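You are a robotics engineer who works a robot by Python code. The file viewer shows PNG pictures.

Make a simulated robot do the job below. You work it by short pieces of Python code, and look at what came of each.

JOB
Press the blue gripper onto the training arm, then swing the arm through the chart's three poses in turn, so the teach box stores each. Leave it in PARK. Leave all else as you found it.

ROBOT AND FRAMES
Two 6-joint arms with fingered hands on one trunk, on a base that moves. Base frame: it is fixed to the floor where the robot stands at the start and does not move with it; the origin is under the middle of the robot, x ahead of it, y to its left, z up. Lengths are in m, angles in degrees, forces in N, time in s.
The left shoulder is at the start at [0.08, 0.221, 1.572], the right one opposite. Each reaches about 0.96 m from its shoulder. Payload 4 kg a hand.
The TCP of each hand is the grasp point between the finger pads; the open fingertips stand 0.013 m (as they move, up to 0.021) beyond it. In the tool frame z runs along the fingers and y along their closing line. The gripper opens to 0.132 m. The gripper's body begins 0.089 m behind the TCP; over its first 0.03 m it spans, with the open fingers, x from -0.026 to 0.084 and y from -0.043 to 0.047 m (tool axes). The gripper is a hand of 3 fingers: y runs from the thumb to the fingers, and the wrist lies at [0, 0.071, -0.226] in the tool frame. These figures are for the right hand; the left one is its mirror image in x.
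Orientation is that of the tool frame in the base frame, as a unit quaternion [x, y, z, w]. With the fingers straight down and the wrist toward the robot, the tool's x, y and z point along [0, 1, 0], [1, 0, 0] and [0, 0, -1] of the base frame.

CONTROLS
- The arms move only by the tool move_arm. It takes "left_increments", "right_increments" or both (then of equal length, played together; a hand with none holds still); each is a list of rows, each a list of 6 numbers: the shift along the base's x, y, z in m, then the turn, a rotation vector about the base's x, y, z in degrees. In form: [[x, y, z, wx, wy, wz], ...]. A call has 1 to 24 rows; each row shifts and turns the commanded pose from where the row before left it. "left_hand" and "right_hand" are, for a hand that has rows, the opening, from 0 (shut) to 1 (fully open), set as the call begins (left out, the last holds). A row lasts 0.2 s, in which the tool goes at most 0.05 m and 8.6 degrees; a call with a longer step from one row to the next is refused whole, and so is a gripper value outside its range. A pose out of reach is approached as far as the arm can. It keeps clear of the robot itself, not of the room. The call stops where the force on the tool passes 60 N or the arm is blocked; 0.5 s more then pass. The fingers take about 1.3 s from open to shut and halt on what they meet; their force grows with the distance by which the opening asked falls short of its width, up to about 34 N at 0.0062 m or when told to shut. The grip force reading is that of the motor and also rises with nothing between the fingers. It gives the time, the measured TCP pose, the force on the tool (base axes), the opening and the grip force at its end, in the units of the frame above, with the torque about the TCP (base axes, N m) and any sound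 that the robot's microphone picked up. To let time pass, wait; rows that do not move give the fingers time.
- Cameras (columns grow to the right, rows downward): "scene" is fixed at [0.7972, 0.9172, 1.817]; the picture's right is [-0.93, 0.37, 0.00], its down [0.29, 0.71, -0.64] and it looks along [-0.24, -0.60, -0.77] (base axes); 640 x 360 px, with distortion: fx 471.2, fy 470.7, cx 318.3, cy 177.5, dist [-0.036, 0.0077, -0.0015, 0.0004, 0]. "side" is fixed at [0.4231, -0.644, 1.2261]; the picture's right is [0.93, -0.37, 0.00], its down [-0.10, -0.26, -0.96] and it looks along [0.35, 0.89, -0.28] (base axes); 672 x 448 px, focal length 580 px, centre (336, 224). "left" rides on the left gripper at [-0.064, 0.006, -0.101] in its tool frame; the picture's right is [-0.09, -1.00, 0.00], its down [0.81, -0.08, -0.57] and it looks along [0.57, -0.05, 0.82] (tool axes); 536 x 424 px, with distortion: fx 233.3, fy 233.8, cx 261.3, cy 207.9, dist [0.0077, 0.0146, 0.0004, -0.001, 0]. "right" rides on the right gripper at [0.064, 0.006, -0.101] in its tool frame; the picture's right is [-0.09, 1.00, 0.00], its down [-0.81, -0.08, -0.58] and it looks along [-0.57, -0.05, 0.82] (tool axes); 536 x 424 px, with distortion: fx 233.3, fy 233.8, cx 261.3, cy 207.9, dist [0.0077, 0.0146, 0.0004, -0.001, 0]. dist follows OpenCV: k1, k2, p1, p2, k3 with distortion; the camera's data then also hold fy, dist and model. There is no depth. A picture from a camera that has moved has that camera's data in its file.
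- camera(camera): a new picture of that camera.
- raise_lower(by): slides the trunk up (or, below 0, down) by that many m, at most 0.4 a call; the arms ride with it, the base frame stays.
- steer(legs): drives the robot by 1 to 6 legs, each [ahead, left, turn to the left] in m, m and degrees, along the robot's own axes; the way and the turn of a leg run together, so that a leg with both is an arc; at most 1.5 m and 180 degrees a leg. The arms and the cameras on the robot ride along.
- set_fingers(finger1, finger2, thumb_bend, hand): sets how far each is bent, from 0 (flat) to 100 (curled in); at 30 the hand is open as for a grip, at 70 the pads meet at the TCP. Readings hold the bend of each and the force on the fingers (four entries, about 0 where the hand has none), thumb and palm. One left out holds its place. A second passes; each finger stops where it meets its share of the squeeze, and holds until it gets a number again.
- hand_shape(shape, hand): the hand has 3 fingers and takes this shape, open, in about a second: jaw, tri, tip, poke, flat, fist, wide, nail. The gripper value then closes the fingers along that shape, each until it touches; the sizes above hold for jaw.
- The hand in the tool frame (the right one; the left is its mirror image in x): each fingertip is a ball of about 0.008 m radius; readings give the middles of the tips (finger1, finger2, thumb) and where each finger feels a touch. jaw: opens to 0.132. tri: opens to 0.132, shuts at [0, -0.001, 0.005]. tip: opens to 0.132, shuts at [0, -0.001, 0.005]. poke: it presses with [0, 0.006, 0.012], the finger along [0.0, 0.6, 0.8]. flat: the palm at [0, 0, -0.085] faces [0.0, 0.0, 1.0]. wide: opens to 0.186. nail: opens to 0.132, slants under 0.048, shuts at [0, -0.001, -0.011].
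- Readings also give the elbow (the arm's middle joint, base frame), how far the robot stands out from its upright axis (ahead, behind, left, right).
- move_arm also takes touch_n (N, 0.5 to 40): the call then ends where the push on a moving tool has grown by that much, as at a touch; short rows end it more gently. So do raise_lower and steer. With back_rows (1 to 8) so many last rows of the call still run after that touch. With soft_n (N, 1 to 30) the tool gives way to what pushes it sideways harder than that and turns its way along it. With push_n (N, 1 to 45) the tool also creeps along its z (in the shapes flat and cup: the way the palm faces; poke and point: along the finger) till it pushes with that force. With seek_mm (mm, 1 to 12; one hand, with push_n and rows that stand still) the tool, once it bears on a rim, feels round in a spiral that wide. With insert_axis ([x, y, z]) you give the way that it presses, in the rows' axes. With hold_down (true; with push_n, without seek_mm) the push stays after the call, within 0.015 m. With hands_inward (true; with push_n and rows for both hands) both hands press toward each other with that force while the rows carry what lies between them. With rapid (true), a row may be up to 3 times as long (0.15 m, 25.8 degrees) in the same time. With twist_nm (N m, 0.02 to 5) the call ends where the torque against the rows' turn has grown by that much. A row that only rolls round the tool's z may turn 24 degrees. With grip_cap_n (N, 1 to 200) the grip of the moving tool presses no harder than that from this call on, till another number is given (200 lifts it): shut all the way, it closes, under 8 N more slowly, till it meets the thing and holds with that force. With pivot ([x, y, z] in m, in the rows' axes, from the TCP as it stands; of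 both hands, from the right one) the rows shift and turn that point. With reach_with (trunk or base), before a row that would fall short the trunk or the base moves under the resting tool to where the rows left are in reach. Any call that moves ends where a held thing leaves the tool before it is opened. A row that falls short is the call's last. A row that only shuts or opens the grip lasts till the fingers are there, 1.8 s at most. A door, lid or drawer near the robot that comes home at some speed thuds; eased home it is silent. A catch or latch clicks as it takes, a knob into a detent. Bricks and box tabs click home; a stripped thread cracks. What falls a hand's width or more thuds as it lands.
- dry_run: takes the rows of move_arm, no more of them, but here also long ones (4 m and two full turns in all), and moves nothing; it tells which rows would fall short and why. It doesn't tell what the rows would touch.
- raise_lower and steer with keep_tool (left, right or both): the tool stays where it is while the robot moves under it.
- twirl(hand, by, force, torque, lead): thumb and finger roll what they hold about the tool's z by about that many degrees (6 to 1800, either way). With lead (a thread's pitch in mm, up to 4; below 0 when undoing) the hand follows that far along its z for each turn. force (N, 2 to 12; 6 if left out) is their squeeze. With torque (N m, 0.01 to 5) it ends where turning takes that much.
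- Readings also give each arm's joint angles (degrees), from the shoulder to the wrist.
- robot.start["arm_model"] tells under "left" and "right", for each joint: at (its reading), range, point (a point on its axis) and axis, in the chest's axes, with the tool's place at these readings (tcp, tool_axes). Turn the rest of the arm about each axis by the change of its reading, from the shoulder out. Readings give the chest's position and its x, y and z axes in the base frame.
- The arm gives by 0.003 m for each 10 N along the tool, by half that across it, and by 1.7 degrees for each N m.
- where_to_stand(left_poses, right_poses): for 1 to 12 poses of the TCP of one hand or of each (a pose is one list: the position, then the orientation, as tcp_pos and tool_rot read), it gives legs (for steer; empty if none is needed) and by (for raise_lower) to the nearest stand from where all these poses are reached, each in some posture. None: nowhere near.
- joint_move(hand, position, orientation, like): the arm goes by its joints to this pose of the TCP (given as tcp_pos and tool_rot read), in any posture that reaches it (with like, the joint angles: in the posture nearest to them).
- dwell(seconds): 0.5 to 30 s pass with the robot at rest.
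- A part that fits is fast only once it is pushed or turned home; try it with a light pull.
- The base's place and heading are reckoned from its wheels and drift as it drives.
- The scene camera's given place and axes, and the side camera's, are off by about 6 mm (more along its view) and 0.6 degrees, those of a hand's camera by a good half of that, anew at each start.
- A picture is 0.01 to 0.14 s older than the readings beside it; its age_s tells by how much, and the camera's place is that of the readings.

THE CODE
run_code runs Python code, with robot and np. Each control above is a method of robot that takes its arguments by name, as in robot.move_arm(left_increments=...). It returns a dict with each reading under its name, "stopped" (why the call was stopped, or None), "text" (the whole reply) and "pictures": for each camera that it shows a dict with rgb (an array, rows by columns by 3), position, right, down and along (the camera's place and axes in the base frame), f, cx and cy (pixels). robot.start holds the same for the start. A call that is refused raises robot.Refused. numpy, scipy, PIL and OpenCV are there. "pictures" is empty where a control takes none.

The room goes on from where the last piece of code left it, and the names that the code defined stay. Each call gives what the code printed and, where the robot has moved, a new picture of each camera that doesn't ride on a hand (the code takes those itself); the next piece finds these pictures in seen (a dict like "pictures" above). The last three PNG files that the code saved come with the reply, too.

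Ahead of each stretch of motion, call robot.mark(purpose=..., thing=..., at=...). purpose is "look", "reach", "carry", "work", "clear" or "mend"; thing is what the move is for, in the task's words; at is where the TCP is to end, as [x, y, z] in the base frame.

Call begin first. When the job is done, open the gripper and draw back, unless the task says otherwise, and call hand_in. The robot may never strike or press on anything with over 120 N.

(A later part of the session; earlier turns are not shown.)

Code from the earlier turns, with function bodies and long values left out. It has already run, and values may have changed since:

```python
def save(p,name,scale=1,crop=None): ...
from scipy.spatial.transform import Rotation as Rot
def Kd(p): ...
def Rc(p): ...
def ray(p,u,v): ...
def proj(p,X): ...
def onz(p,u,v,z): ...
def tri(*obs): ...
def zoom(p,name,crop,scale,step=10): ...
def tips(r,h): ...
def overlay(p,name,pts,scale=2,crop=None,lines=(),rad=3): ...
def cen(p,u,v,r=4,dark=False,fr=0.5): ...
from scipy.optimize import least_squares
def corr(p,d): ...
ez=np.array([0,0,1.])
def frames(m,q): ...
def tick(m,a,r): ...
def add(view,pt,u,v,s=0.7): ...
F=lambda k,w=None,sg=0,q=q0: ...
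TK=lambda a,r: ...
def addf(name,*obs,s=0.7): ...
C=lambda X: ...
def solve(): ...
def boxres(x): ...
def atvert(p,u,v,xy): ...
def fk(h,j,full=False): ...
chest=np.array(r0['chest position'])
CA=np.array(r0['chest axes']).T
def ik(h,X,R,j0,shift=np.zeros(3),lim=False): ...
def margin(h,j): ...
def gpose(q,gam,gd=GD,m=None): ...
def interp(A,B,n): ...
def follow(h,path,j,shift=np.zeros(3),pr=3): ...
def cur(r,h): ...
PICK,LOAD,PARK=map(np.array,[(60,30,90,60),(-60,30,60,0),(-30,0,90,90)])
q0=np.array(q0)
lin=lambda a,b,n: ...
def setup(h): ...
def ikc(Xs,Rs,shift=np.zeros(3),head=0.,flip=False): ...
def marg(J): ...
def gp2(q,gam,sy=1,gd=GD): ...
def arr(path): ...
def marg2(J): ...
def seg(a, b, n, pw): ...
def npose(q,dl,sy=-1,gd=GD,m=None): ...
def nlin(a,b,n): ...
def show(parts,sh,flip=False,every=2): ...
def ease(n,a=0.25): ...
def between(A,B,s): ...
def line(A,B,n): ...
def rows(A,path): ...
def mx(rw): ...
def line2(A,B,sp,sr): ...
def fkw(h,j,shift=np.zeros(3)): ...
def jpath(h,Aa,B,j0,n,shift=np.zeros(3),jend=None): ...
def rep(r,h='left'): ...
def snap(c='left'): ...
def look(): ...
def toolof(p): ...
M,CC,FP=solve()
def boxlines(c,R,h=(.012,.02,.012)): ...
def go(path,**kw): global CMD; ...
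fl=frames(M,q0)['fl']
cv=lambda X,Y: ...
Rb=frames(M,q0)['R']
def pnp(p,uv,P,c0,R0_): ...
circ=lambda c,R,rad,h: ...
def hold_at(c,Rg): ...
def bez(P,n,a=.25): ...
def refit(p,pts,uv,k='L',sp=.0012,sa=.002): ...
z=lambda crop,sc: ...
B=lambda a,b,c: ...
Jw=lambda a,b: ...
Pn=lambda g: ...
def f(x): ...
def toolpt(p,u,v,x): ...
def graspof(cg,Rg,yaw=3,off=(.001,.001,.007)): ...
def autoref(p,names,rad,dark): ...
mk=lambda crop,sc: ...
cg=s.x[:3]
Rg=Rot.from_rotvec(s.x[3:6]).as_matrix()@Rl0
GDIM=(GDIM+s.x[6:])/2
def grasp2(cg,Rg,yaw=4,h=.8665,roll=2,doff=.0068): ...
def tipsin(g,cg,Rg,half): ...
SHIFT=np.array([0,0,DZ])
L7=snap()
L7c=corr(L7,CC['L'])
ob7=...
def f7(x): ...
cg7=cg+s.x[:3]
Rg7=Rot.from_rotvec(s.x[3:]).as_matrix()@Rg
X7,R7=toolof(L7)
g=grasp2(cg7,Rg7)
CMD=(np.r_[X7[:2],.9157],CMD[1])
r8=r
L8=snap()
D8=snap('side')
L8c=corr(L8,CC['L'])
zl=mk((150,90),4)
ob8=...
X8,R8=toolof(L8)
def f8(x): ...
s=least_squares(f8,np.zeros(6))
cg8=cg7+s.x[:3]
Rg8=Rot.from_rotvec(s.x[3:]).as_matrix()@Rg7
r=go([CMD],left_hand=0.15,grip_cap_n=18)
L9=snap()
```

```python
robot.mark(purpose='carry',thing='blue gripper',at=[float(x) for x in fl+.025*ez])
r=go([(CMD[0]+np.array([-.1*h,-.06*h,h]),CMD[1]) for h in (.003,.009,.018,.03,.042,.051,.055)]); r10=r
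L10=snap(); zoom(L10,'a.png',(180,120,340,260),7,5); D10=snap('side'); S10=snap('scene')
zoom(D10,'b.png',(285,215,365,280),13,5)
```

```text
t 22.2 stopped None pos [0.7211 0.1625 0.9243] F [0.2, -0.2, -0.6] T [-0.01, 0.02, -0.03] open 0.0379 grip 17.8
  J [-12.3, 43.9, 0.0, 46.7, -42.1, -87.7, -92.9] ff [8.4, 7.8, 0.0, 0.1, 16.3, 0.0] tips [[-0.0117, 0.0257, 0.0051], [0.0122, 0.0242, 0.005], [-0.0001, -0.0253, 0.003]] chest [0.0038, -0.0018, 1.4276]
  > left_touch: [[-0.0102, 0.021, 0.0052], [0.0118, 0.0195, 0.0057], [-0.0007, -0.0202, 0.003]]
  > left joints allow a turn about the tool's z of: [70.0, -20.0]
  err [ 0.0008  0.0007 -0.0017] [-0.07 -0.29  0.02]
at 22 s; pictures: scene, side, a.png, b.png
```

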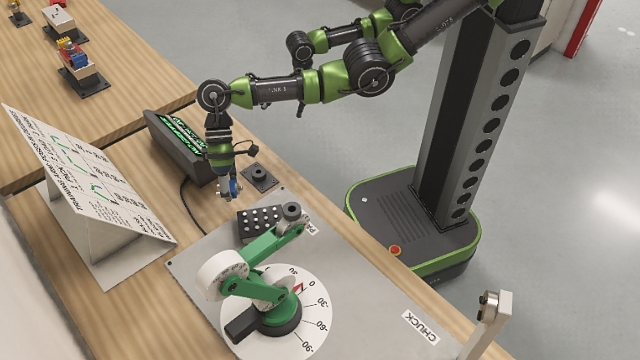

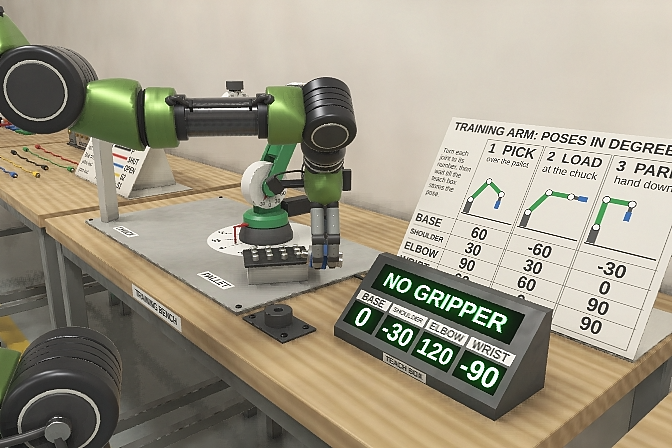

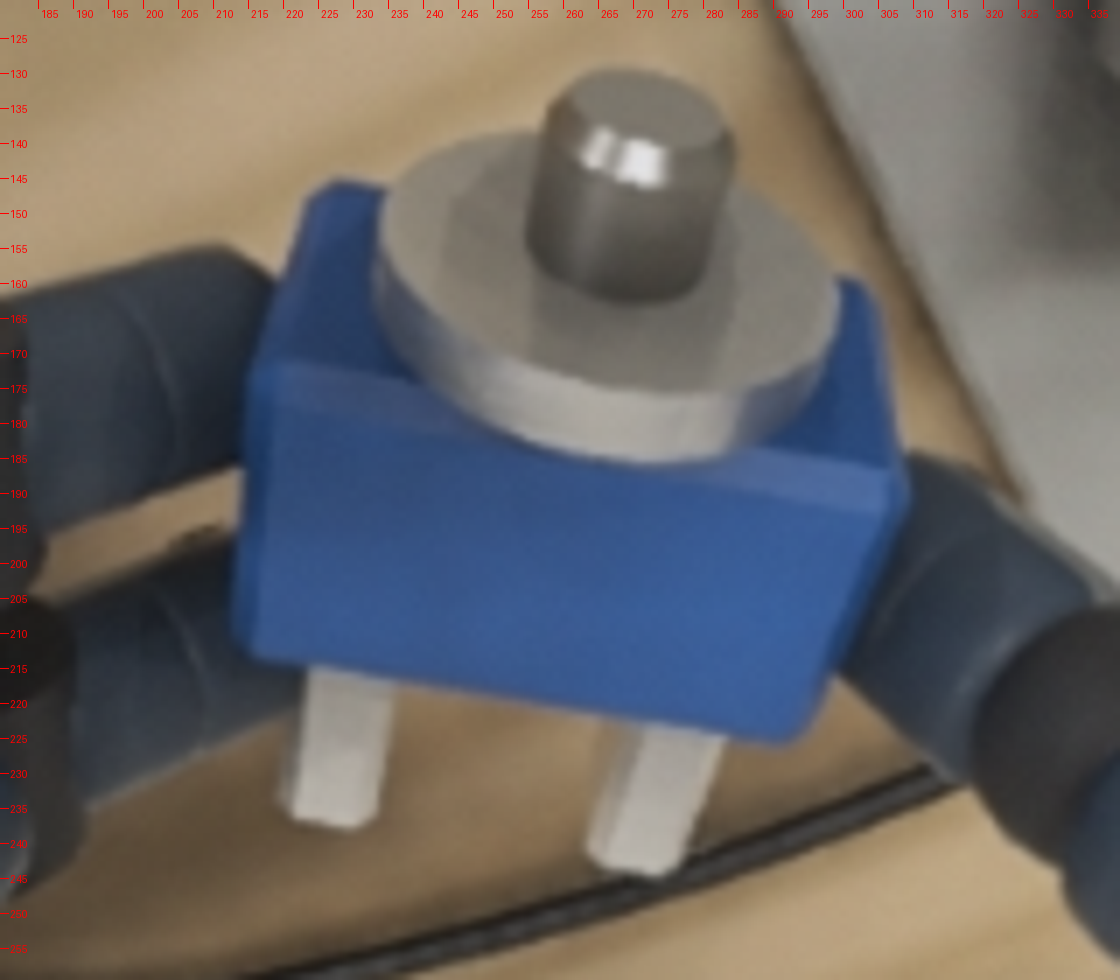

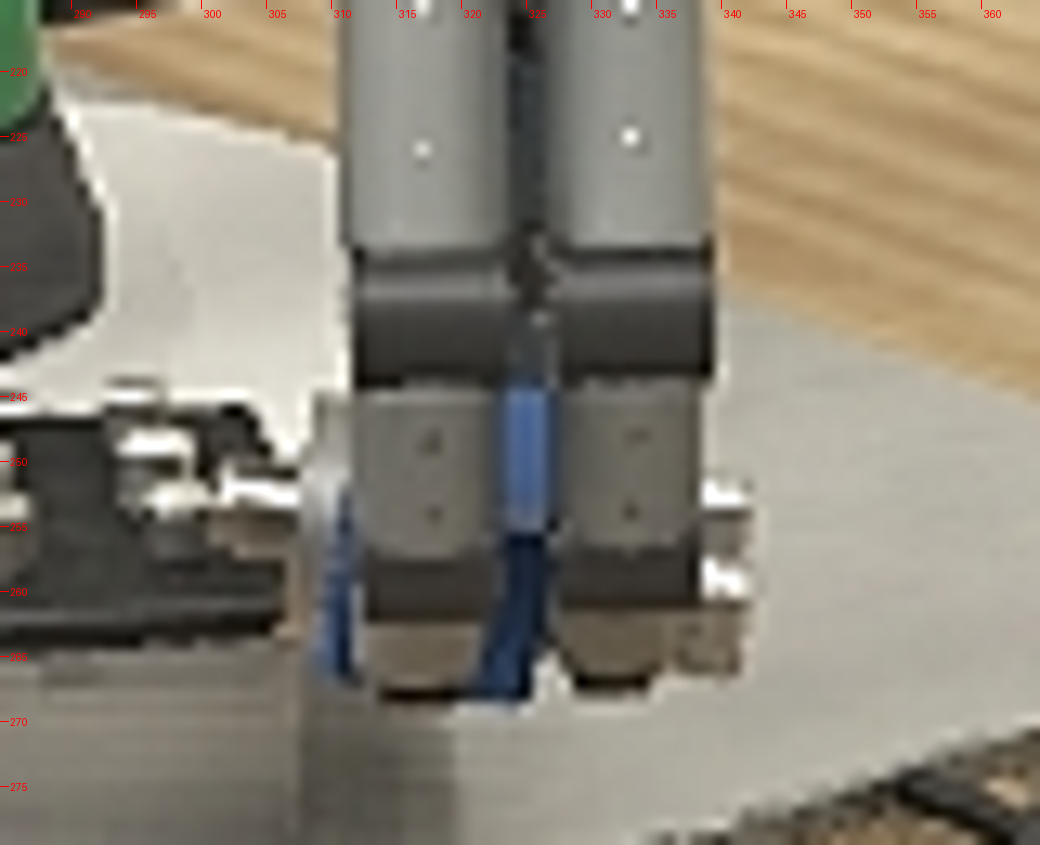

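```python
z8,z10,zd=mk((200,120),8),mk((180,120),7),mk((285,215),13)
# dims: hn,ht,hd,c,jt,jn,jd,pin_d,pin_r,col_r,col_d
G0=np.array([.012,.0208,.012,.002,.0135,.0062,.035,.028,.006,.0155,.017]); GS=np.array([.0004,.0004,.0004,.001,.0004,.0005,.001,.001,.0007,.001,.001])
def feats(g):
    hn,ht,hd,c,jt,jn,jd,pd,pr,cr,cd=g
    return np.array([[0,0,-pd],[pr,0,-cd],[cr,0,-cd],[cr,0,-hd],[hn-c,ht-c,-hd],[hn-c,c-ht,-hd],[hn,ht-c,c-hd],[hn,c-ht,c-hd],[hn,ht-c,hd-c],[hn,c-ht,hd-c],[jn,jt,jd],[jn,-jt,jd],[c-hn,ht-c,-hd],[c-hn,c-ht,-hd]])
u8=np.array([z8(*a) for a in [(620,155),(595,381),(612,495),(612,568),(208,451),(890,562),(198,500),(886,615),(188,757),(778,845),(260,912),(600,962),(268,208),(862,314)]])
u10=np.array([z10(*a) for a in [(645,110),(632,303),(665,394),(655,464),(281,360),(888,467),(272,407),(884,514),(255,660),(793,745),(325,826),(636,875),(338,178),(858,278)]])
wt=np.ones((14,2)); wt[1:4,0]=.15
L10c=corr(L10,CC['L']); D10c=corr(D10,CC['D']); X10,R10=toolof(L10)
ud=np.array([zd(*a) for a in [(210,520),(750,575),(742,672),(752,490)]])
def ff(x):
    g=G0+x[12:23]*GS; Ra=Rot.from_rotvec(x[3:6]).as_matrix()@Rg8; Rb_=Rot.from_rotvec(x[9:12]).as_matrix()@Rg8
    ca=cg8+x[:3]; cb=cg8+(X10-X8)+x[6:9]; Pd=np.array([[0,0,-g[7]],[g[5],g[4],g[6]+.001],[-g[5],g[4],g[6]+.001],[g[5],-g[4],g[6]+.001]])
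    return np.r_[((proj(L8c,ca+feats(g)@Ra.T)-u8)*wt).ravel()/.5,((proj(L10c,cb+feats(g)@Rb_.T)-u10)*wt).ravel()/.5,(proj(D10c,cb+x[23:26]+Pd@Rb_.T)-ud).ravel()/.6,x[12:23],x[23:26]/.0012,x[:3]/.0015,x[3:6]/.03]
s=least_squares(ff,np.zeros(26),x_scale='jac'); print(s.x[:12],s.x[23:],G0+s.x[12:23]*GS,np.sqrt((s.fun**2).mean()))
GG=G0+s.x[12:23]*GS
c10=cg8+(X10-X8)+s.x[6:9]; Rg10=Rot.from_rotvec(s.x[9:12]).as_matrix()@Rg8
cT=R10.T@(c10-X10); RT=R10.T@Rg10; print(cT,RT,sep='\n')
print('tips in gripper frame',(np.array(r10['left_fingertips'])-cT)@RT)
seat=hold_at(fl+GG[10]*ez,Rb); print(seat, ikc([seat[0]],[seat[1]],SHIFT).round())
```

```text
[-0.0007  0.0003  0.0007  0.0024  0.0065 -0.0012 -0.0021 -0.0021  0.002
 -0.0311 -0.0828 -0.0147] [ 0.0007 -0.0009 -0.0017] [0.0133 0.0209 0.0127 0.0019 0.0132 0.0063 0.0362 0.0275 0.0065 0.016
 0.0178] 0.8130553392929016
[-0.0073  0.0005  0.0011]
[[ 0.1353 -0.0937  0.9864]
 [ 0.029   0.9955  0.0906]
 [-0.9904  0.0163  0.1374]]
tips in gripper frame [[-0.0038  0.0256 -0.0015]
 [-0.0005  0.0219  0.0219]
 [-0.0016 -0.0263  0.005 ]]
(array([0.6516, 0.4571, 1.2017]), array([[-0.1589,  0.3075,  0.9382],
       [ 0.0427, -0.9472,  0.3177],
       [ 0.9864,  0.0906,  0.1374]])) [[ 14.   4.   0. 113. -68. -49. -25.]]
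at 22 s; pictures: none, as the robot has not moved
```

```python
hov=(seat[0]+.022*ez,seat[1])
pts,s=bez([CMD[0],CMD[0]+[-.02,.0,.16],hov[0]+[-.0,-.15,.02],hov[0]],22)
sr=np.clip(s/.93,0,1); sr=0.5*sr+0.5*(3*sr**2-2*sr**3)
path=[(p,between(CMD,hov,a)[1]) for p,a in zip(pts,sr)]
J=ikc(*arr(path),SHIFT); print(J[::3].round(),mx(rows(CMD,path)))
t=robot.dry_run(left_increments=rows(CMD,path))['text']; print(t); assert 'every row' in t
r=go(path); r11=r
L11=snap(); D11=snap('side'); S11=snap('scene')
save(L11,'a.png',2); zoom(D11,'b.png',(200,40,280,120),12,5); zoom(S11,'c.png',(255,170,335,250),12,5)
```

```text
[[-12.  42.  -0.  51. -42. -89. -94.]
 [-13.  37.  -0.  68. -44. -94. -96.]
 [-12.  28.  -0.  92. -48. -95. -92.]
 [-11.  18.  -0. 110. -53. -88. -81.]
 [ -6.  10.  -0. 119. -59. -76. -63.]
 [  1.   6.   0. 120. -65. -64. -42.]
 [ 10.   5.   0. 116. -68. -54. -28.]
 [ 14.   6.   0. 115. -65. -50. -30.]] (np.float64(0.0273), np.float64(8.0))
every row is in reach
left fingertips at the last pose, as now bent (base frame): [[0.666, 0.435, 1.213], [0.662, 0.438, 1.236], [0.647, 0.484, 1.22]]
t 27.7 stopped None pos [0.6528 0.4589 1.2227] F [-0.1, 0.3, -0.4] T [0.0, -0.01, -0.01] open 0.037 grip 17.8
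  J [14.8, 6.2, 0.0, 114.1, -65.0, -49.5, -29.4] ff [8.3, 6.8, 0.1, 0.0, 15.2, 0.1] tips [[-0.0117, 0.0257, 0.0051], [0.0122, 0.0242, 0.005], [0.0, -0.0275, 0.0028]] chest [0.0024, 0.0008, 1.427]
  > left_touch: [[-0.0109, 0.0201, 0.0053], [0.0114, 0.0189, 0.0047], [-0.0004, -0.0207, 0.0027]]
  > left joints allow a turn about the tool's z of: [80.0, -260.0]
  err [ 0.0012  0.0018 -0.001 ] [ 0.14  0.14 -0.04]
at 28 s; pictures: scene, side, a.png, b.png, c.png
```

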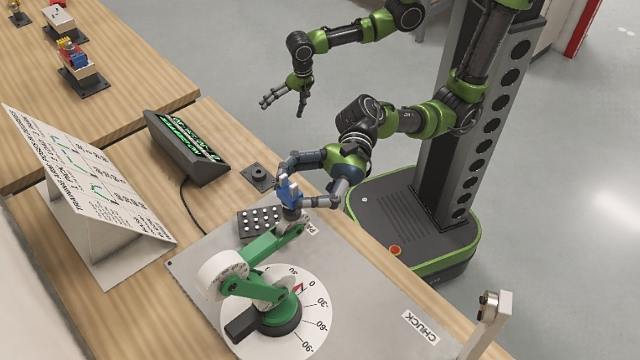

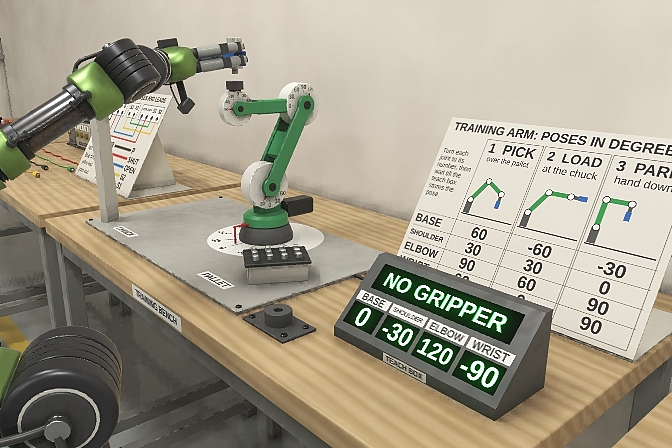

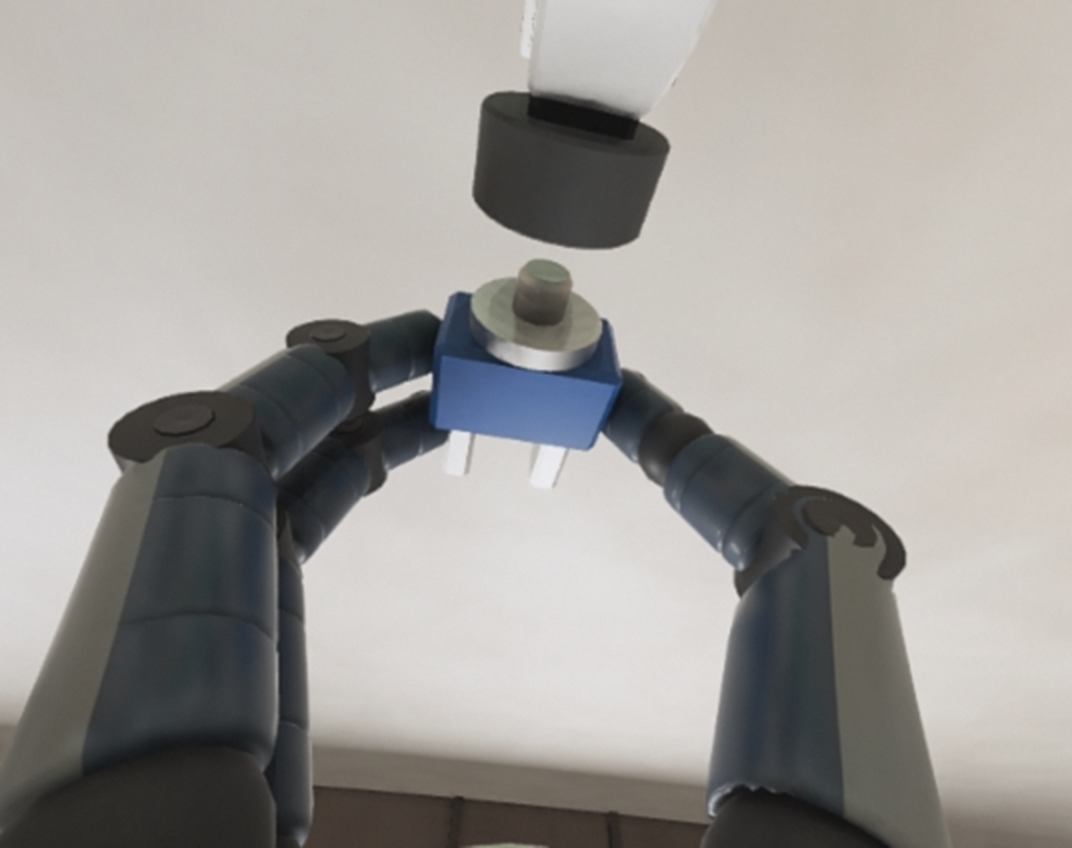

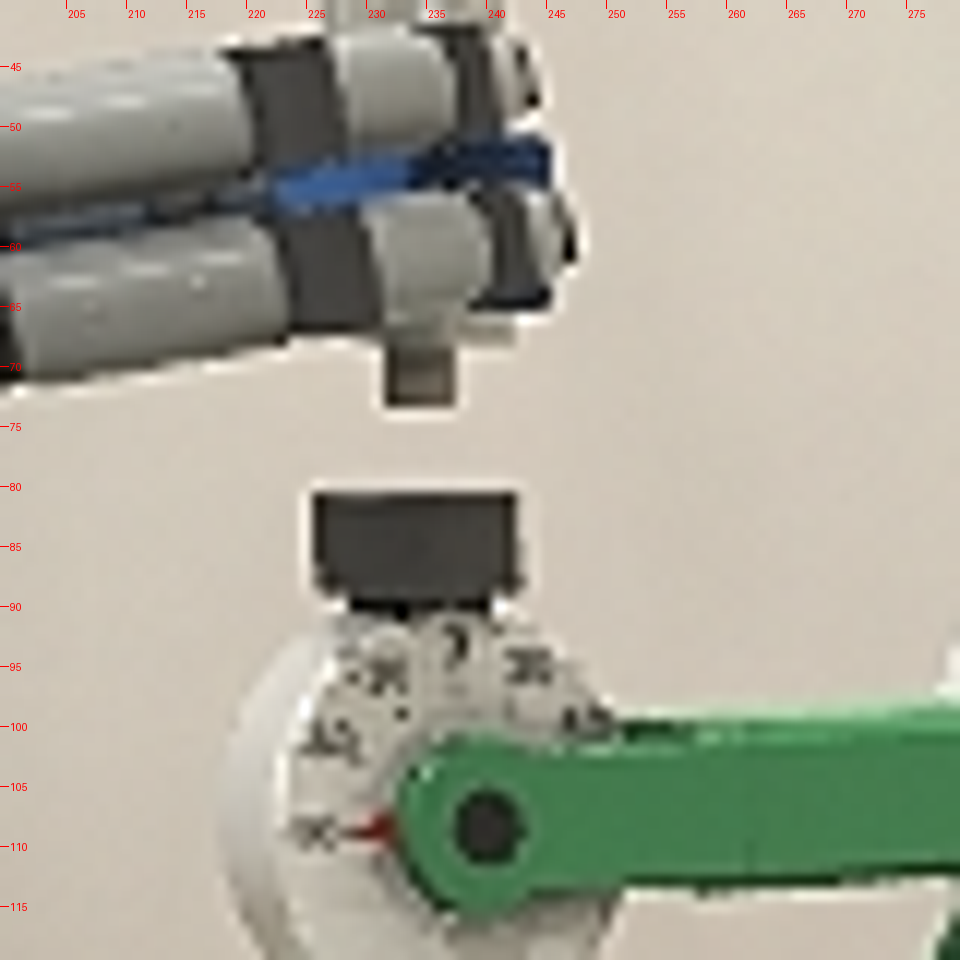

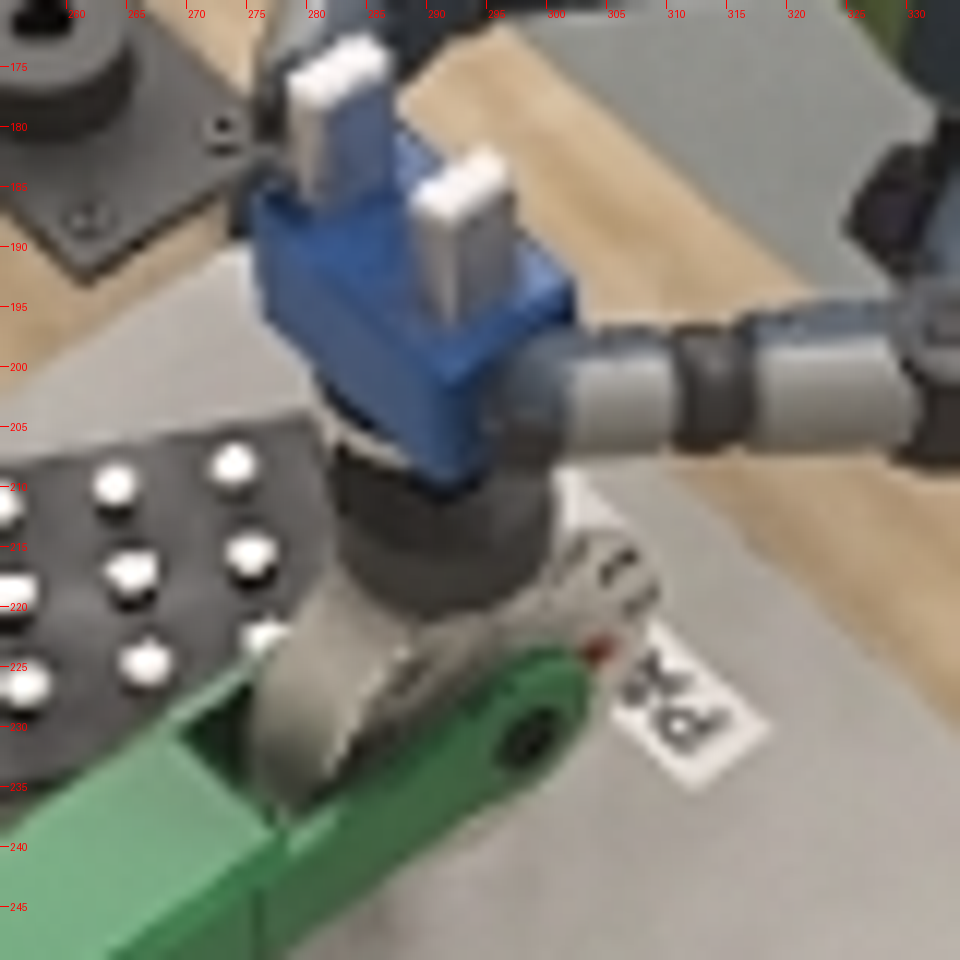

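```python
L11c=corr(L11,CC['L']); X11,R11=toolof(L11); print(X11-CMD[0])
cgn=X11+R11@cT; Rgn=R11@RT
overlay(L11c,'a.png',cgn+feats(GG)@Rgn.T,5,(190,20,370,260),[circ(fl,Rb,.0155,0),circ(fl,Rb,.0155,-.016),[fl-.03*ez,fl+.05*ez]])
zoom(L11,'b.png',(190,20,370,260),5,10)
```

```text
[ 0.0011  0.002  -0.0003]
at 28 s; pictures: a.png, b.png
```

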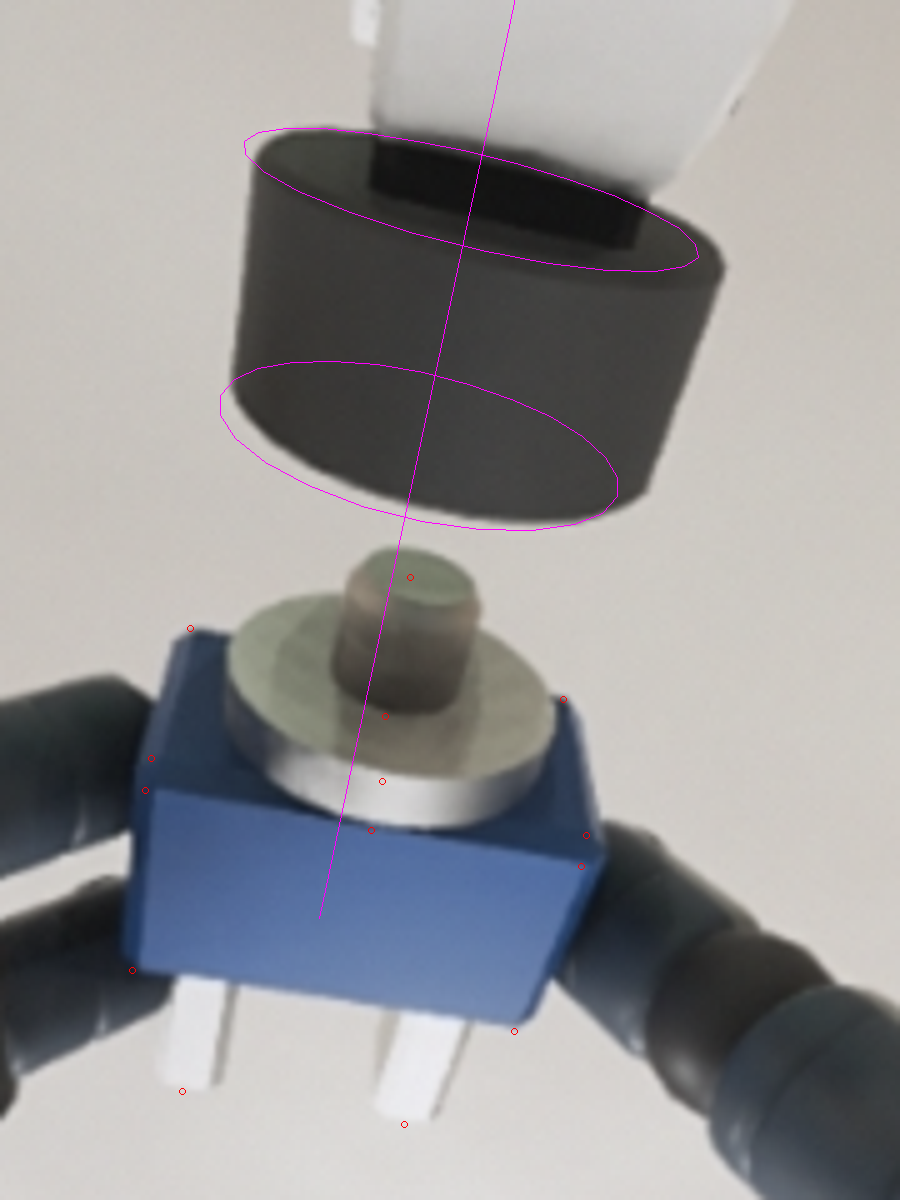

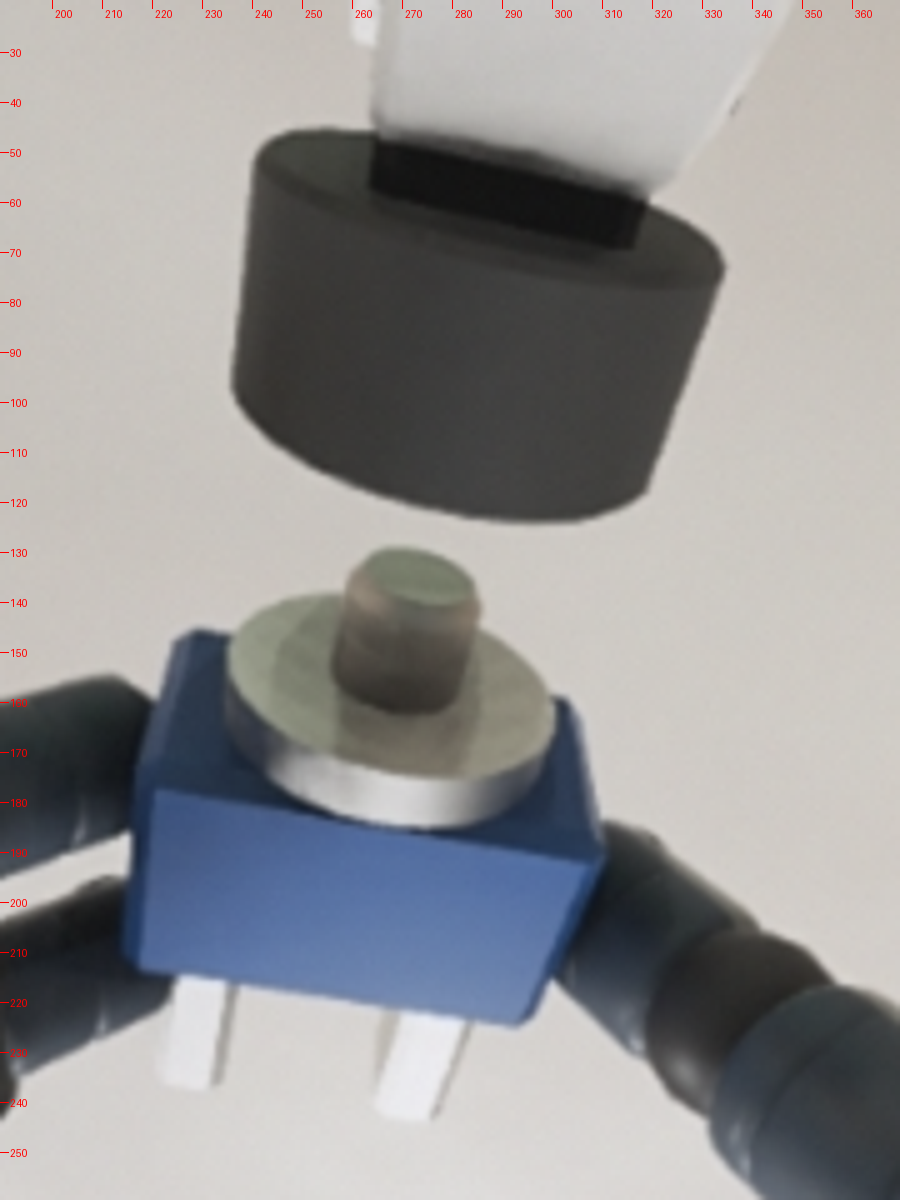

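```python
z11=mk((190,20),5)
top=np.array([z11(*a) for a in [(232,385),(250,418),(300,456),(370,492),(450,514),(540,523),(610,512),(648,492)]])
bot=np.array([z11(*a) for a in [(254,165),(280,138),(330,128),(370,132),(650,203),(700,230),(725,266),(640,290),(520,268),(400,232)]])
def cdist(p,uv,c,rad,h):
    a=np.linspace(0,2*np.pi,721); P_=proj(p,c+np.c_[rad*np.cos(a),rad*np.sin(a),0*a+h])
    ctr=P_.mean(0); out=[]
    for q in uv:
        d=np.linalg.norm(P_[:-1]-q,axis=1); i=d.argmin(); tg=P_[i+1]-P_[i]; nn=np.array([tg[1],-tg[0]])/np.linalg.norm(tg); out.append((q-P_[i])@nn)
    return np.array(out)
for rad in (.0155,.016):
    s=least_squares(lambda x:np.r_[cdist(L11c,top,fl+x[:3],rad,0),cdist(L11c,bot,fl+x[:3],rad,-x[3])],[0,0,0,.016],diff_step=None,x_scale=.001); print(rad,s.x,Rb.T@s.x[:3],np.sqrt((s.fun**2).mean()))
flc=fl+s.x[:3]
ii=[0,1,2,3,6,7,8,9,10,11,12,13]
u11=np.array([z11(*a) for a in [(416,576),(392,712),(395,777),(385,824),(155,788),(588,863),(140,968),(520,1025),(188,1087),(408,1119),(195,629),(563,698)]])
s=least_squares(lambda x:np.r_[((proj(L11c,cgn+x[:3]+feats(GG)[ii]@(Rot.from_rotvec(x[3:]).as_matrix()@Rgn).T)-u11)*wt[ii]).ravel()/.5,x[:3]/.001,x[3:]/.02],np.zeros(6)); print(s.x)
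c11=cgn+s.x[:3]; Rg11=Rot.from_rotvec(s.x[3:]).as_matrix()@Rgn
pin=c11-GG[7]*Rg11[:,2]; print('pin - hole (u,t,z)',Rb.T@(pin-flc),'tilt',np.degrees(Rot.from_matrix(Rb.T@Rg11).as_rotvec()))
D11c=corr(D11,CC['D']); S11c=corr(S11,CC['S']); zd=mk((200,40),12); zs=mk((255,170),12)
a=atvert(D11c,*zd(415,492),fl); b=atvert(D11c,*zd(420.5,406),fl); print('side',b-a)
jw=(np.array(zs(340,70))+np.array(zs(460,183)))/2
print('scene jaws',onz(S11c,*jw,b[2]+GG[7]+GG[6])-onz(S11c,291.4,207.9,a[2]))
```

```text
0.0155 [-0.0042 -0.0004 -0.0027  0.0138] [ 0.0041 -0.0011 -0.0027] 0.7199526700932606
0.016 [-0.0016  0.0008 -0.0018  0.0143] [ 0.0013 -0.0013 -0.0018] 0.7199526700931882
[ 0.0007  0.0008  0.0002  0.0029 -0.0031 -0.0116]
pin - hole (u,t,z) [-0.0039 -0.0008  0.0139] tilt [-0.2919  0.164  -0.9325]
side [ 0.0014 -0.0003  0.0129]
scene jaws [0.0035 0.0019 0.0766]
at 28 s; pictures: none, as the robot has not moved
```

```python
robot.mark(purpose='work',thing='blue gripper',at=[float(x) for x in seat[0]])
cor=.003*Rb[:,0]+.0007*Rb[:,1]; st=CMD
path=[(st[0]+cor*a-h*ez,st[1]) for a,h in [(.5,.003),(1,.007),(1,.011),(1,.014),(1,.016),(1,.018),(1,.020),(1,.022),(1,.024),(1,.025)]]
r=go(path,touch_n=7); r12=r
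L12=snap(); D12=snap('side')
zoom(L12,'a.png',(190,60,370,260),5,10); zoom(D12,'b.png',(200,40,280,120),12,5)
```

```text
t 30.0 stopped None pos [0.649  0.4577 1.1993] F [1.5, 2.9, 6.0] T [0.0, -0.12, 0.02] open 0.037 grip 18.0
  J [14.5, 4.4, 0.0, 112.0, -68.7, -48.2, -24.2] ff [7.7, 6.4, 0.1, 0.1, 16.5, 0.0] tips [[-0.0122, 0.025, 0.0054], [0.0124, 0.0224, 0.0045], [-0.0002, -0.0274, 0.0043]] chest [0.0013, 0.0005, 1.4267]
  > left_touch: [[-0.0118, 0.0203, 0.005], [0.012, 0.0175, 0.0039], [-0.0009, -0.0219, 0.0044]]
  > left joints allow a turn about the tool's z of: [70.0, -250.0]
  > heard: snap
  err [-0.      0.0022  0.0006] [ 0.27 -0.17 -0.11]
at 30 s; pictures: scene, side, a.png, b.png
```

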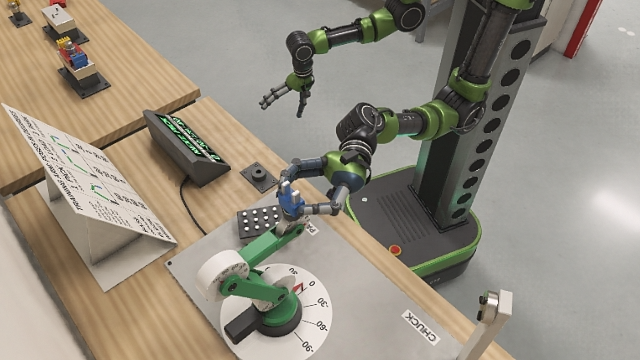

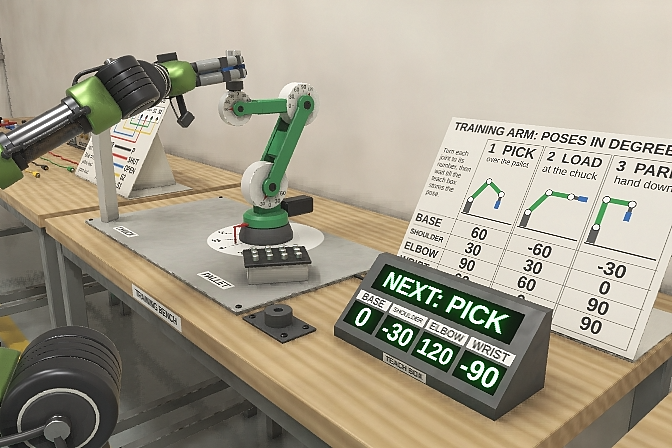

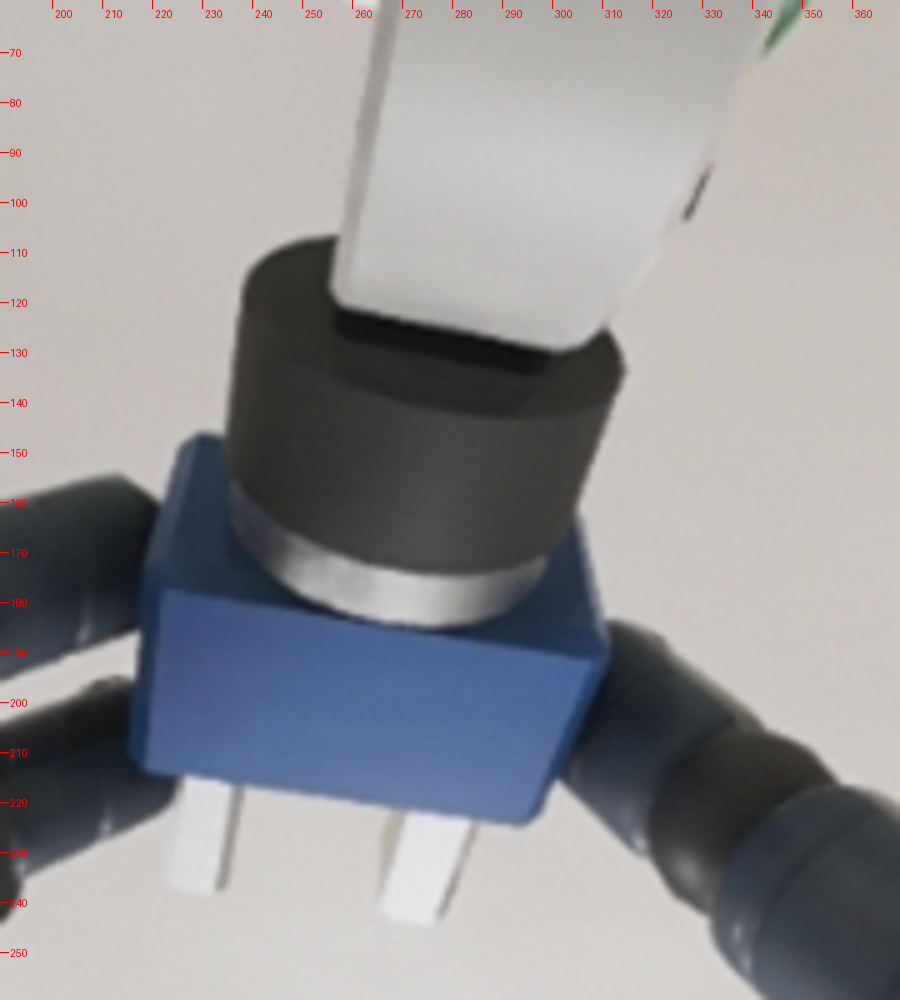

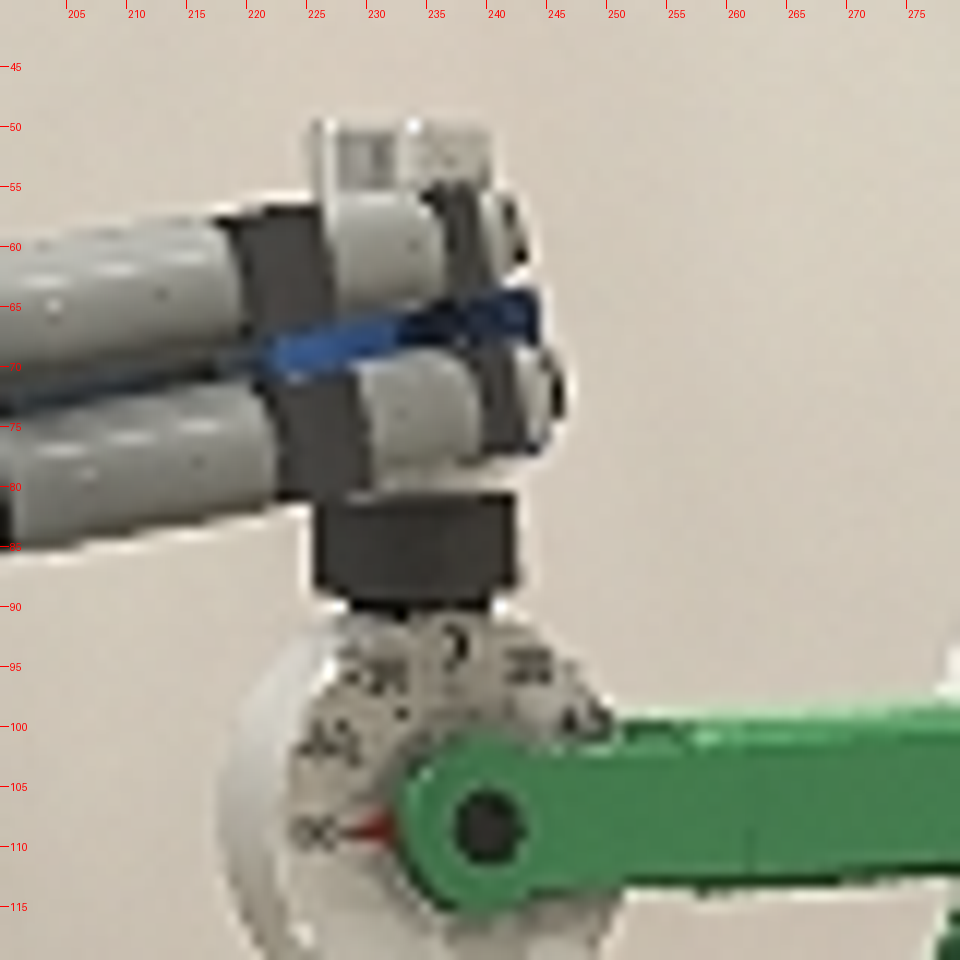

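```python
X12,R12=toolof(L12); Xr,Rr=cur(r12,'left'); print(X12,Xr,CMD[0])
cT2=R11.T@(c11-X11)+np.array([0,-.0005,0]); RT2=R11.T@Rg11
cm=(X12+Xr)/2+R12@cT2; print('gripper centre by hand',cm,'model',frames(M,q0)['wr']+(M['L3']+GG[10])*ez)
M2=dict(M); M2.update(L1=.18,L2=.15,L3=.05)
GD=.05+.0178
dlt=cm-(frames(M2,q0)['wr']+GD*ez); print(dlt)
M2['bx']+=.6*dlt[0]; M2['by']+=.6*dlt[1]; M2['zs']+=.6*dlt[2]; M=M2
def gfr(q): f=frames(M,q); return f['wr']+GD*f['d'],f['R']
def attach(pose,q):
    c,R=gfr(q); return R.T@(pose[0]-c),R.T@pose[1]
def led(q,att):
    c,R=gfr(q); return c+R@att[0],R@att[1]
# clearance model
def handspheres(pose,half=.027):
    P_=[((0,0,-.135),.05),((0,.03,-.175),.045),((0,.071,-.226),.06),((-.066,.006,-.103),.02),((-.045,.003,-.112),.014),((.045,0,-.125),.018),
        ((0,-(.035+half*.5),-.048),.014),((0,-.04,-.08),.014),((.012,.032+half*.5,-.05),.012),((-.012,.032+half*.5,-.05),.012),((.012,.038,-.08),.013),((-.012,.038,-.08),.013)]
    return [(pose[0]+pose[1]@np.array(p),r_) for p,r_ in P_]
def segd(p,a,b):
    t=np.clip((p-a)@(b-a)/((b-a)@(b-a)),0,1); return np.linalg.norm(p-a-t*(b-a))
def cyld(p,c,ax,R,h):
    a=(p-c)@ax; rr_=np.linalg.norm(p-c-a*ax); return np.hypot(max(rr_-R,0),max(abs(a)-h,0))
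ub=frames(M,q0)['u']
def envd(p,q):
    f=frames(M,q); o={}
    o['wdrum']=cyld(p,f['wr'],f['t'],.034,.016); o['edrum']=cyld(p,f['el'],f['t'],.043,.028); o['sdrum']=cyld(p,f['sh'],f['t'],.043,.028)
    o['fore']=segd(p,f['el'],f['wr'])-.02; o['upper']=segd(p,f['sh'],f['el'])-.031
    o['turret']=cyld(p,np.array([M['bx'],M['by'],.89]),ez,.075,.03)
    e=-(p@ub)-.55; o['table']=np.hypot(max(-e,0),max(p[2]-.861,0))
    o['pallet']=cyld(p,np.array([.671,.261,.88]),ez,.068,.027)
    o['post']=segd(p,np.array([.41,.725,.86]),np.array([.41,.725,1.15]))-.022; o['chuck']=np.linalg.norm(p-np.array([.425,.717,1.128]))-.03
    o['tbox']=segd(p,np.array([.78,.05,.9]),np.array([.86,-.17,.9]))-.06
    o['chart']=min(segd(p,np.array([.93,.2,1.1]),np.array([1.05,-.13,1.1])),segd(p,np.array([.86,.18,.86]),np.array([.93,.2,1.1])))-.01
    return o
def clear(poses,qs,shift,half=.027,flip=False):
    best={}; J=ikc(*arr(poses),shift,flip=flip)
    for k,(pose,q,j) in enumerate(zip(poses,qs,J)):
        sp=handspheres(pose,half); pts=fk('left',j,True)[2]@CA.T+chest+shift
        sp+=[(pts[3]+(pts[5]-pts[3])*a,.06) for a in np.linspace(0,.85,7)]
        for i,(p,r_) in enumerate(sp):
            for nm,d in envd(p,q).items():
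                if nm not in best or d-r_<best[nm][0]: best[nm]=(round(d-r_,3),k,i)
    print('clear',[(k,float(v[0]),v[1],v[2]) for k,v in sorted(best.items(),key=lambda kv:kv[1][0])[:5]]); return J
relax=(CMD[0]+np.array([.0002,.0004,.0011]),CMD[1])
att=attach(relax,q0); print(att)
qs=[np.array([0,-30,120,-90+52*s]) for s in ease(12)]
path=[led(q,att) for q in qs]
print(clear(path,qs,SHIFT).round()[::3],mx(rows(CMD,path)))
print(robot.dry_run(left_increments=rows(CMD,path))['text'])
```

```text
[0.6478 0.4552 1.1996] [0.649  0.4577 1.1993] [0.649  0.4555 1.1987]
gripper centre by hand [0.6513 0.4573 1.1926] model [0.654  0.4568 1.1947]
[-0.0033  0.0003 -0.0029]
(array([0.0036, 0.0001, 0.006 ]), array([[ 0.1353,  0.029 , -0.9904],
       [-0.0937,  0.9955,  0.0163],
       [ 0.9864,  0.0906,  0.1374]]))
clear [('wdrum', 0.042, 0, 9), ('table', 0.054, 11, 2), ('fore', 0.058, 11, 3), ('pallet', 0.072, 11, 2), ('sdrum', 0.076, 11, 3)]
[[  14.    3.    0.  112.  -70.  -48.  -22.]
 [  14.    1.    0.  106.  -93.  -44.    9.]
 [  14.    2.    0.   94. -119.  -52.   45.]
 [  15.    7.    0.   78. -134.  -67.   70.]] (np.float64(0.0071), np.float64(5.5))
every row is in reach
left fingertips at the last pose, as now bent (base frame): [[0.615, 0.417, 1.166], [0.594, 0.414, 1.178], [0.591, 0.465, 1.169]]
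at 30 s; pictures: scene, side
```

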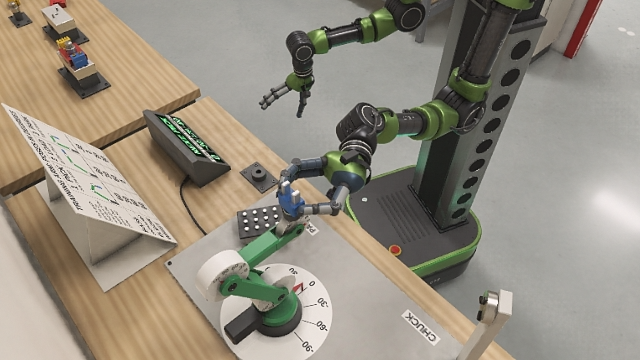

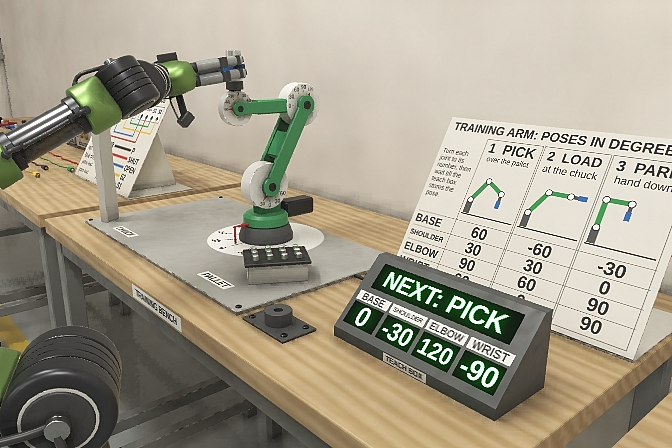

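```python
def np2(v,kap=0):
    X,R=npose(v[:4],v[4],gd=GD); R=Rot.from_rotvec(frames(M,v[:4])['t']*np.radians(kap)).as_matrix()@R
    return X-.0045*R[:,2],R
def route(keys,n=6):
    vs=[np.array(keys[0],float)]
    for a,b in zip(keys,keys[1:]): vs+=lin(a,b,n)
    return vs
keys=[[0,-30,120,-24,90],[0,-30,120,0,90],[60,-30,120,0,-25],list(PICK)+[-25],[60,30,60,0,-25],[30,30,60,0,90],[0,30,60,0,150],list(LOAD)+[205],list(PARK)+[205]]
vs=route(keys,4); ps=[np2(v) for v in vs]
for dz in (-.145,0):
    sh=np.array([0,0,dz]); J=clear(ps,[v[:4] for v in vs],sh,.02)
    for v,j,p in list(zip(vs,J,ps))[::2]:
        pts=fk('left',j,True)[2]@CA.T+chest+sh; print(v.round(),j.round(),'elbow',pts[3].round(2),'wrist',pts[5].round(2))
```

```text
clear [('wdrum', 0.023, 32, 9), ('fore', 0.03, 28, 3), ('chuck', 0.059, 28, 8), ('edrum', 0.06, 32, 6), ('pallet', 0.065, 12, 3)]
[  0. -30. 120. -24.  90.] [  24.   14.    0.  127.    2. -115.   -3.] elbow [0.19 0.27 1.07] wrist [0.42 0.37 1.31]
[  0. -30. 120. -12.  90.] [ 25.   4.   0. 129.   3. -95.  -4.] elbow [0.13 0.25 1.05] wrist [0.39 0.36 1.26]
[  0. -30. 120.   0.  90.] [ 25.  -5.   0. 127.   5. -72.  -5.] elbow [0.08 0.22 1.05] wrist [0.37 0.36 1.2 ]
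[ 30. -30. 120.   0.  32.] [ 31.   2.   0. 119.  29. -80. -33.] elbow [0.12 0.25 1.05] wrist [0.39 0.41 1.2 ]
[ 60. -30. 120.   0. -25.] [ 32.  20.   0.  95.  45. -91. -57.] elbow [0.22 0.31 1.09] wrist [0.49 0.48 1.2 ]
[ 60.   0. 105.  30. -25.] [ 18.   7.   0. 110.   7. -71. -71.] elbow [0.16 0.25 1.06] wrist [0.47 0.34 1.18]
[ 60.  30.  90.  60. -25.] [  1.  -2.   0. 104. -46. -43. -59.] elbow [0.1  0.22 1.05] wrist [0.44 0.23 1.08]
[ 60.  30.  75.  30. -25.] [  5.   1.   0. 113.  -2. -68. -59.] elbow [0.12 0.22 1.05] wrist [0.45 0.25 1.16]
[ 60.  30.  60.   0. -25.] [ 13.   6.   0. 115.  35. -84. -40.] elbow [0.15 0.24 1.06] wrist [0.46 0.31 1.2 ]
[45. 30. 60.  0. 32.] [-11. -12.  -0. 134. -14. -74.  16.] elbow [0.04 0.23 1.05] wrist [0.34 0.17 1.2 ]
[30. 30. 60.  0. 90.] [ -29.   -5.   -0.  127.  -50. -102.   58.] elbow [0.08 0.22 1.05] wrist [0.35 0.07 1.2 ]
[ 15.  30.  60.   0. 120.] [ -25.   -7.   -0.  129.  -54. -110.   64.] elbow [0.07 0.22 1.05] wrist [0.35 0.09 1.2 ]
[  0.  30.  60.   0. 150.] [ -14.   -7.   -0.  129.  -56. -113.   67.] elbow [0.07 0.22 1.05] wrist [0.37 0.15 1.2 ]
[-30.  30.  60.   0. 178.] [ 18. -10.   0. 132. -41. -91.  47.] elbow [0.05 0.21 1.05] wrist [0.35 0.31 1.2 ]
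[-60.  30.  60.   0. 205.] [ 35.   8.   0. 112. -30. -79.  34.] elbow [0.15 0.27 1.06] wrist [0.41 0.45 1.2 ]
[-45.  15.  75.  45. 205.] [ 26.   4.   0. 120. -15. -80.  78.] elbow [0.14 0.25 1.06] wrist [0.41 0.38 1.22]
[-30.   0.  90.  90. 205.] [ 14.   3.   0. 115. -28. -52. 133.] elbow [0.14 0.23 1.05] wrist [0.45 0.31 1.18]
clear [('wdrum', 0.023, 32, 9), ('fore', 0.03, 28, 3), ('chuck', 0.059, 28, 8), ('edrum', 0.06, 32, 6), ('pallet', 0.065, 12, 3)]
[  0. -30. 120. -24.  90.] [ 24.   1.   0. 115.   2. -90.  -4.] elbow [0.12 0.24 1.2 ] wrist [0.42 0.37 1.31]
[  0. -30. 120. -12.  90.] [ 25.  -6.   0. 113.   3. -69.  -5.] elbow [0.08 0.22 1.19] wrist [0.38 0.36 1.26]
[  0. -30. 120.   0.  90.] [ 25. -10.   0. 107.   6. -47.  -8.] elbow [0.05 0.21 1.2 ] wrist [0.36 0.36 1.2 ]
[ 30. -30. 120.   0.  32.] [ 31.  -3.   0.  99.  34. -59. -47.] elbow [0.1  0.23 1.2 ] wrist [0.39 0.41 1.2 ]
[ 60. -30. 120.   0. -25.] [ 32.  17.   0.  75.  47. -75. -74.] elbow [0.2  0.3  1.22] wrist [0.49 0.48 1.2 ]
[ 60.   0. 105.  30. -25.] [ 18.   4.   0.  90.   9. -48. -75.] elbow [0.14 0.24 1.2 ] wrist [0.47 0.34 1.18]
[ 60.  30.  90.  60. -25.] [  1.   0.   0.  76. -75. -31. -23.] elbow [0.12 0.22 1.2 ] wrist [0.44 0.23 1.08]
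[ 60.  30.  75.  30. -25.] [  5.  -1.   0.  91.  -3. -44. -58.] elbow [0.11 0.22 1.2 ] wrist [0.45 0.25 1.16]
[ 60.  30.  60.   0. -25.] [ 13.   1.   0.  95.  39. -64. -55.] elbow [0.12 0.23 1.2 ] wrist [0.46 0.31 1.2 ]
[45. 30. 60.  0. 32.] [-11. -17.  -0. 113. -18. -49.  24.] elbow [0.   0.23 1.2 ] wrist [0.34 0.17 1.2 ]
[30. 30. 60.  0. 90.] [-29. -10.  -0. 107. -49. -86.  78.] elbow [0.05 0.23 1.2 ] wrist [0.35 0.07 1.2 ]
[ 15.  30.  60.   0. 120.] [-25. -13.  -0. 109. -50. -94.  85.] elbow [0.04 0.24 1.2 ] wrist [0.35 0.09 1.2 ]
[  0.  30.  60.   0. 150.] [-14. -12.  -0. 109. -50. -97.  87.] elbow [0.04 0.23 1.2 ] wrist [0.37 0.15 1.2 ]
[-30.  30.  60.   0. 178.] [ 18. -15.   0. 111. -44. -71.  64.] elbow [0.02 0.2  1.2 ] wrist [0.35 0.31 1.2 ]
[-60.  30.  60.   0. 205.] [ 35.   3.   0.  93. -34. -59.  47.] elbow [0.13 0.25 1.2 ] wrist [0.41 0.45 1.2 ]
[-45.  15.  75.  45. 205.] [ 26.  -2.   0. 102. -17. -56.  86.] elbow [0.1  0.23 1.2 ] wrist [0.41 0.38 1.22]
[-30.   0.  90.  90. 205.] [ 14.  -0.   0.  94. -44. -32. 154.] elbow [0.11 0.23 1.2 ] wrist [0.45 0.31 1.18]
at 30 s; pictures: none, as the robot has not moved
```

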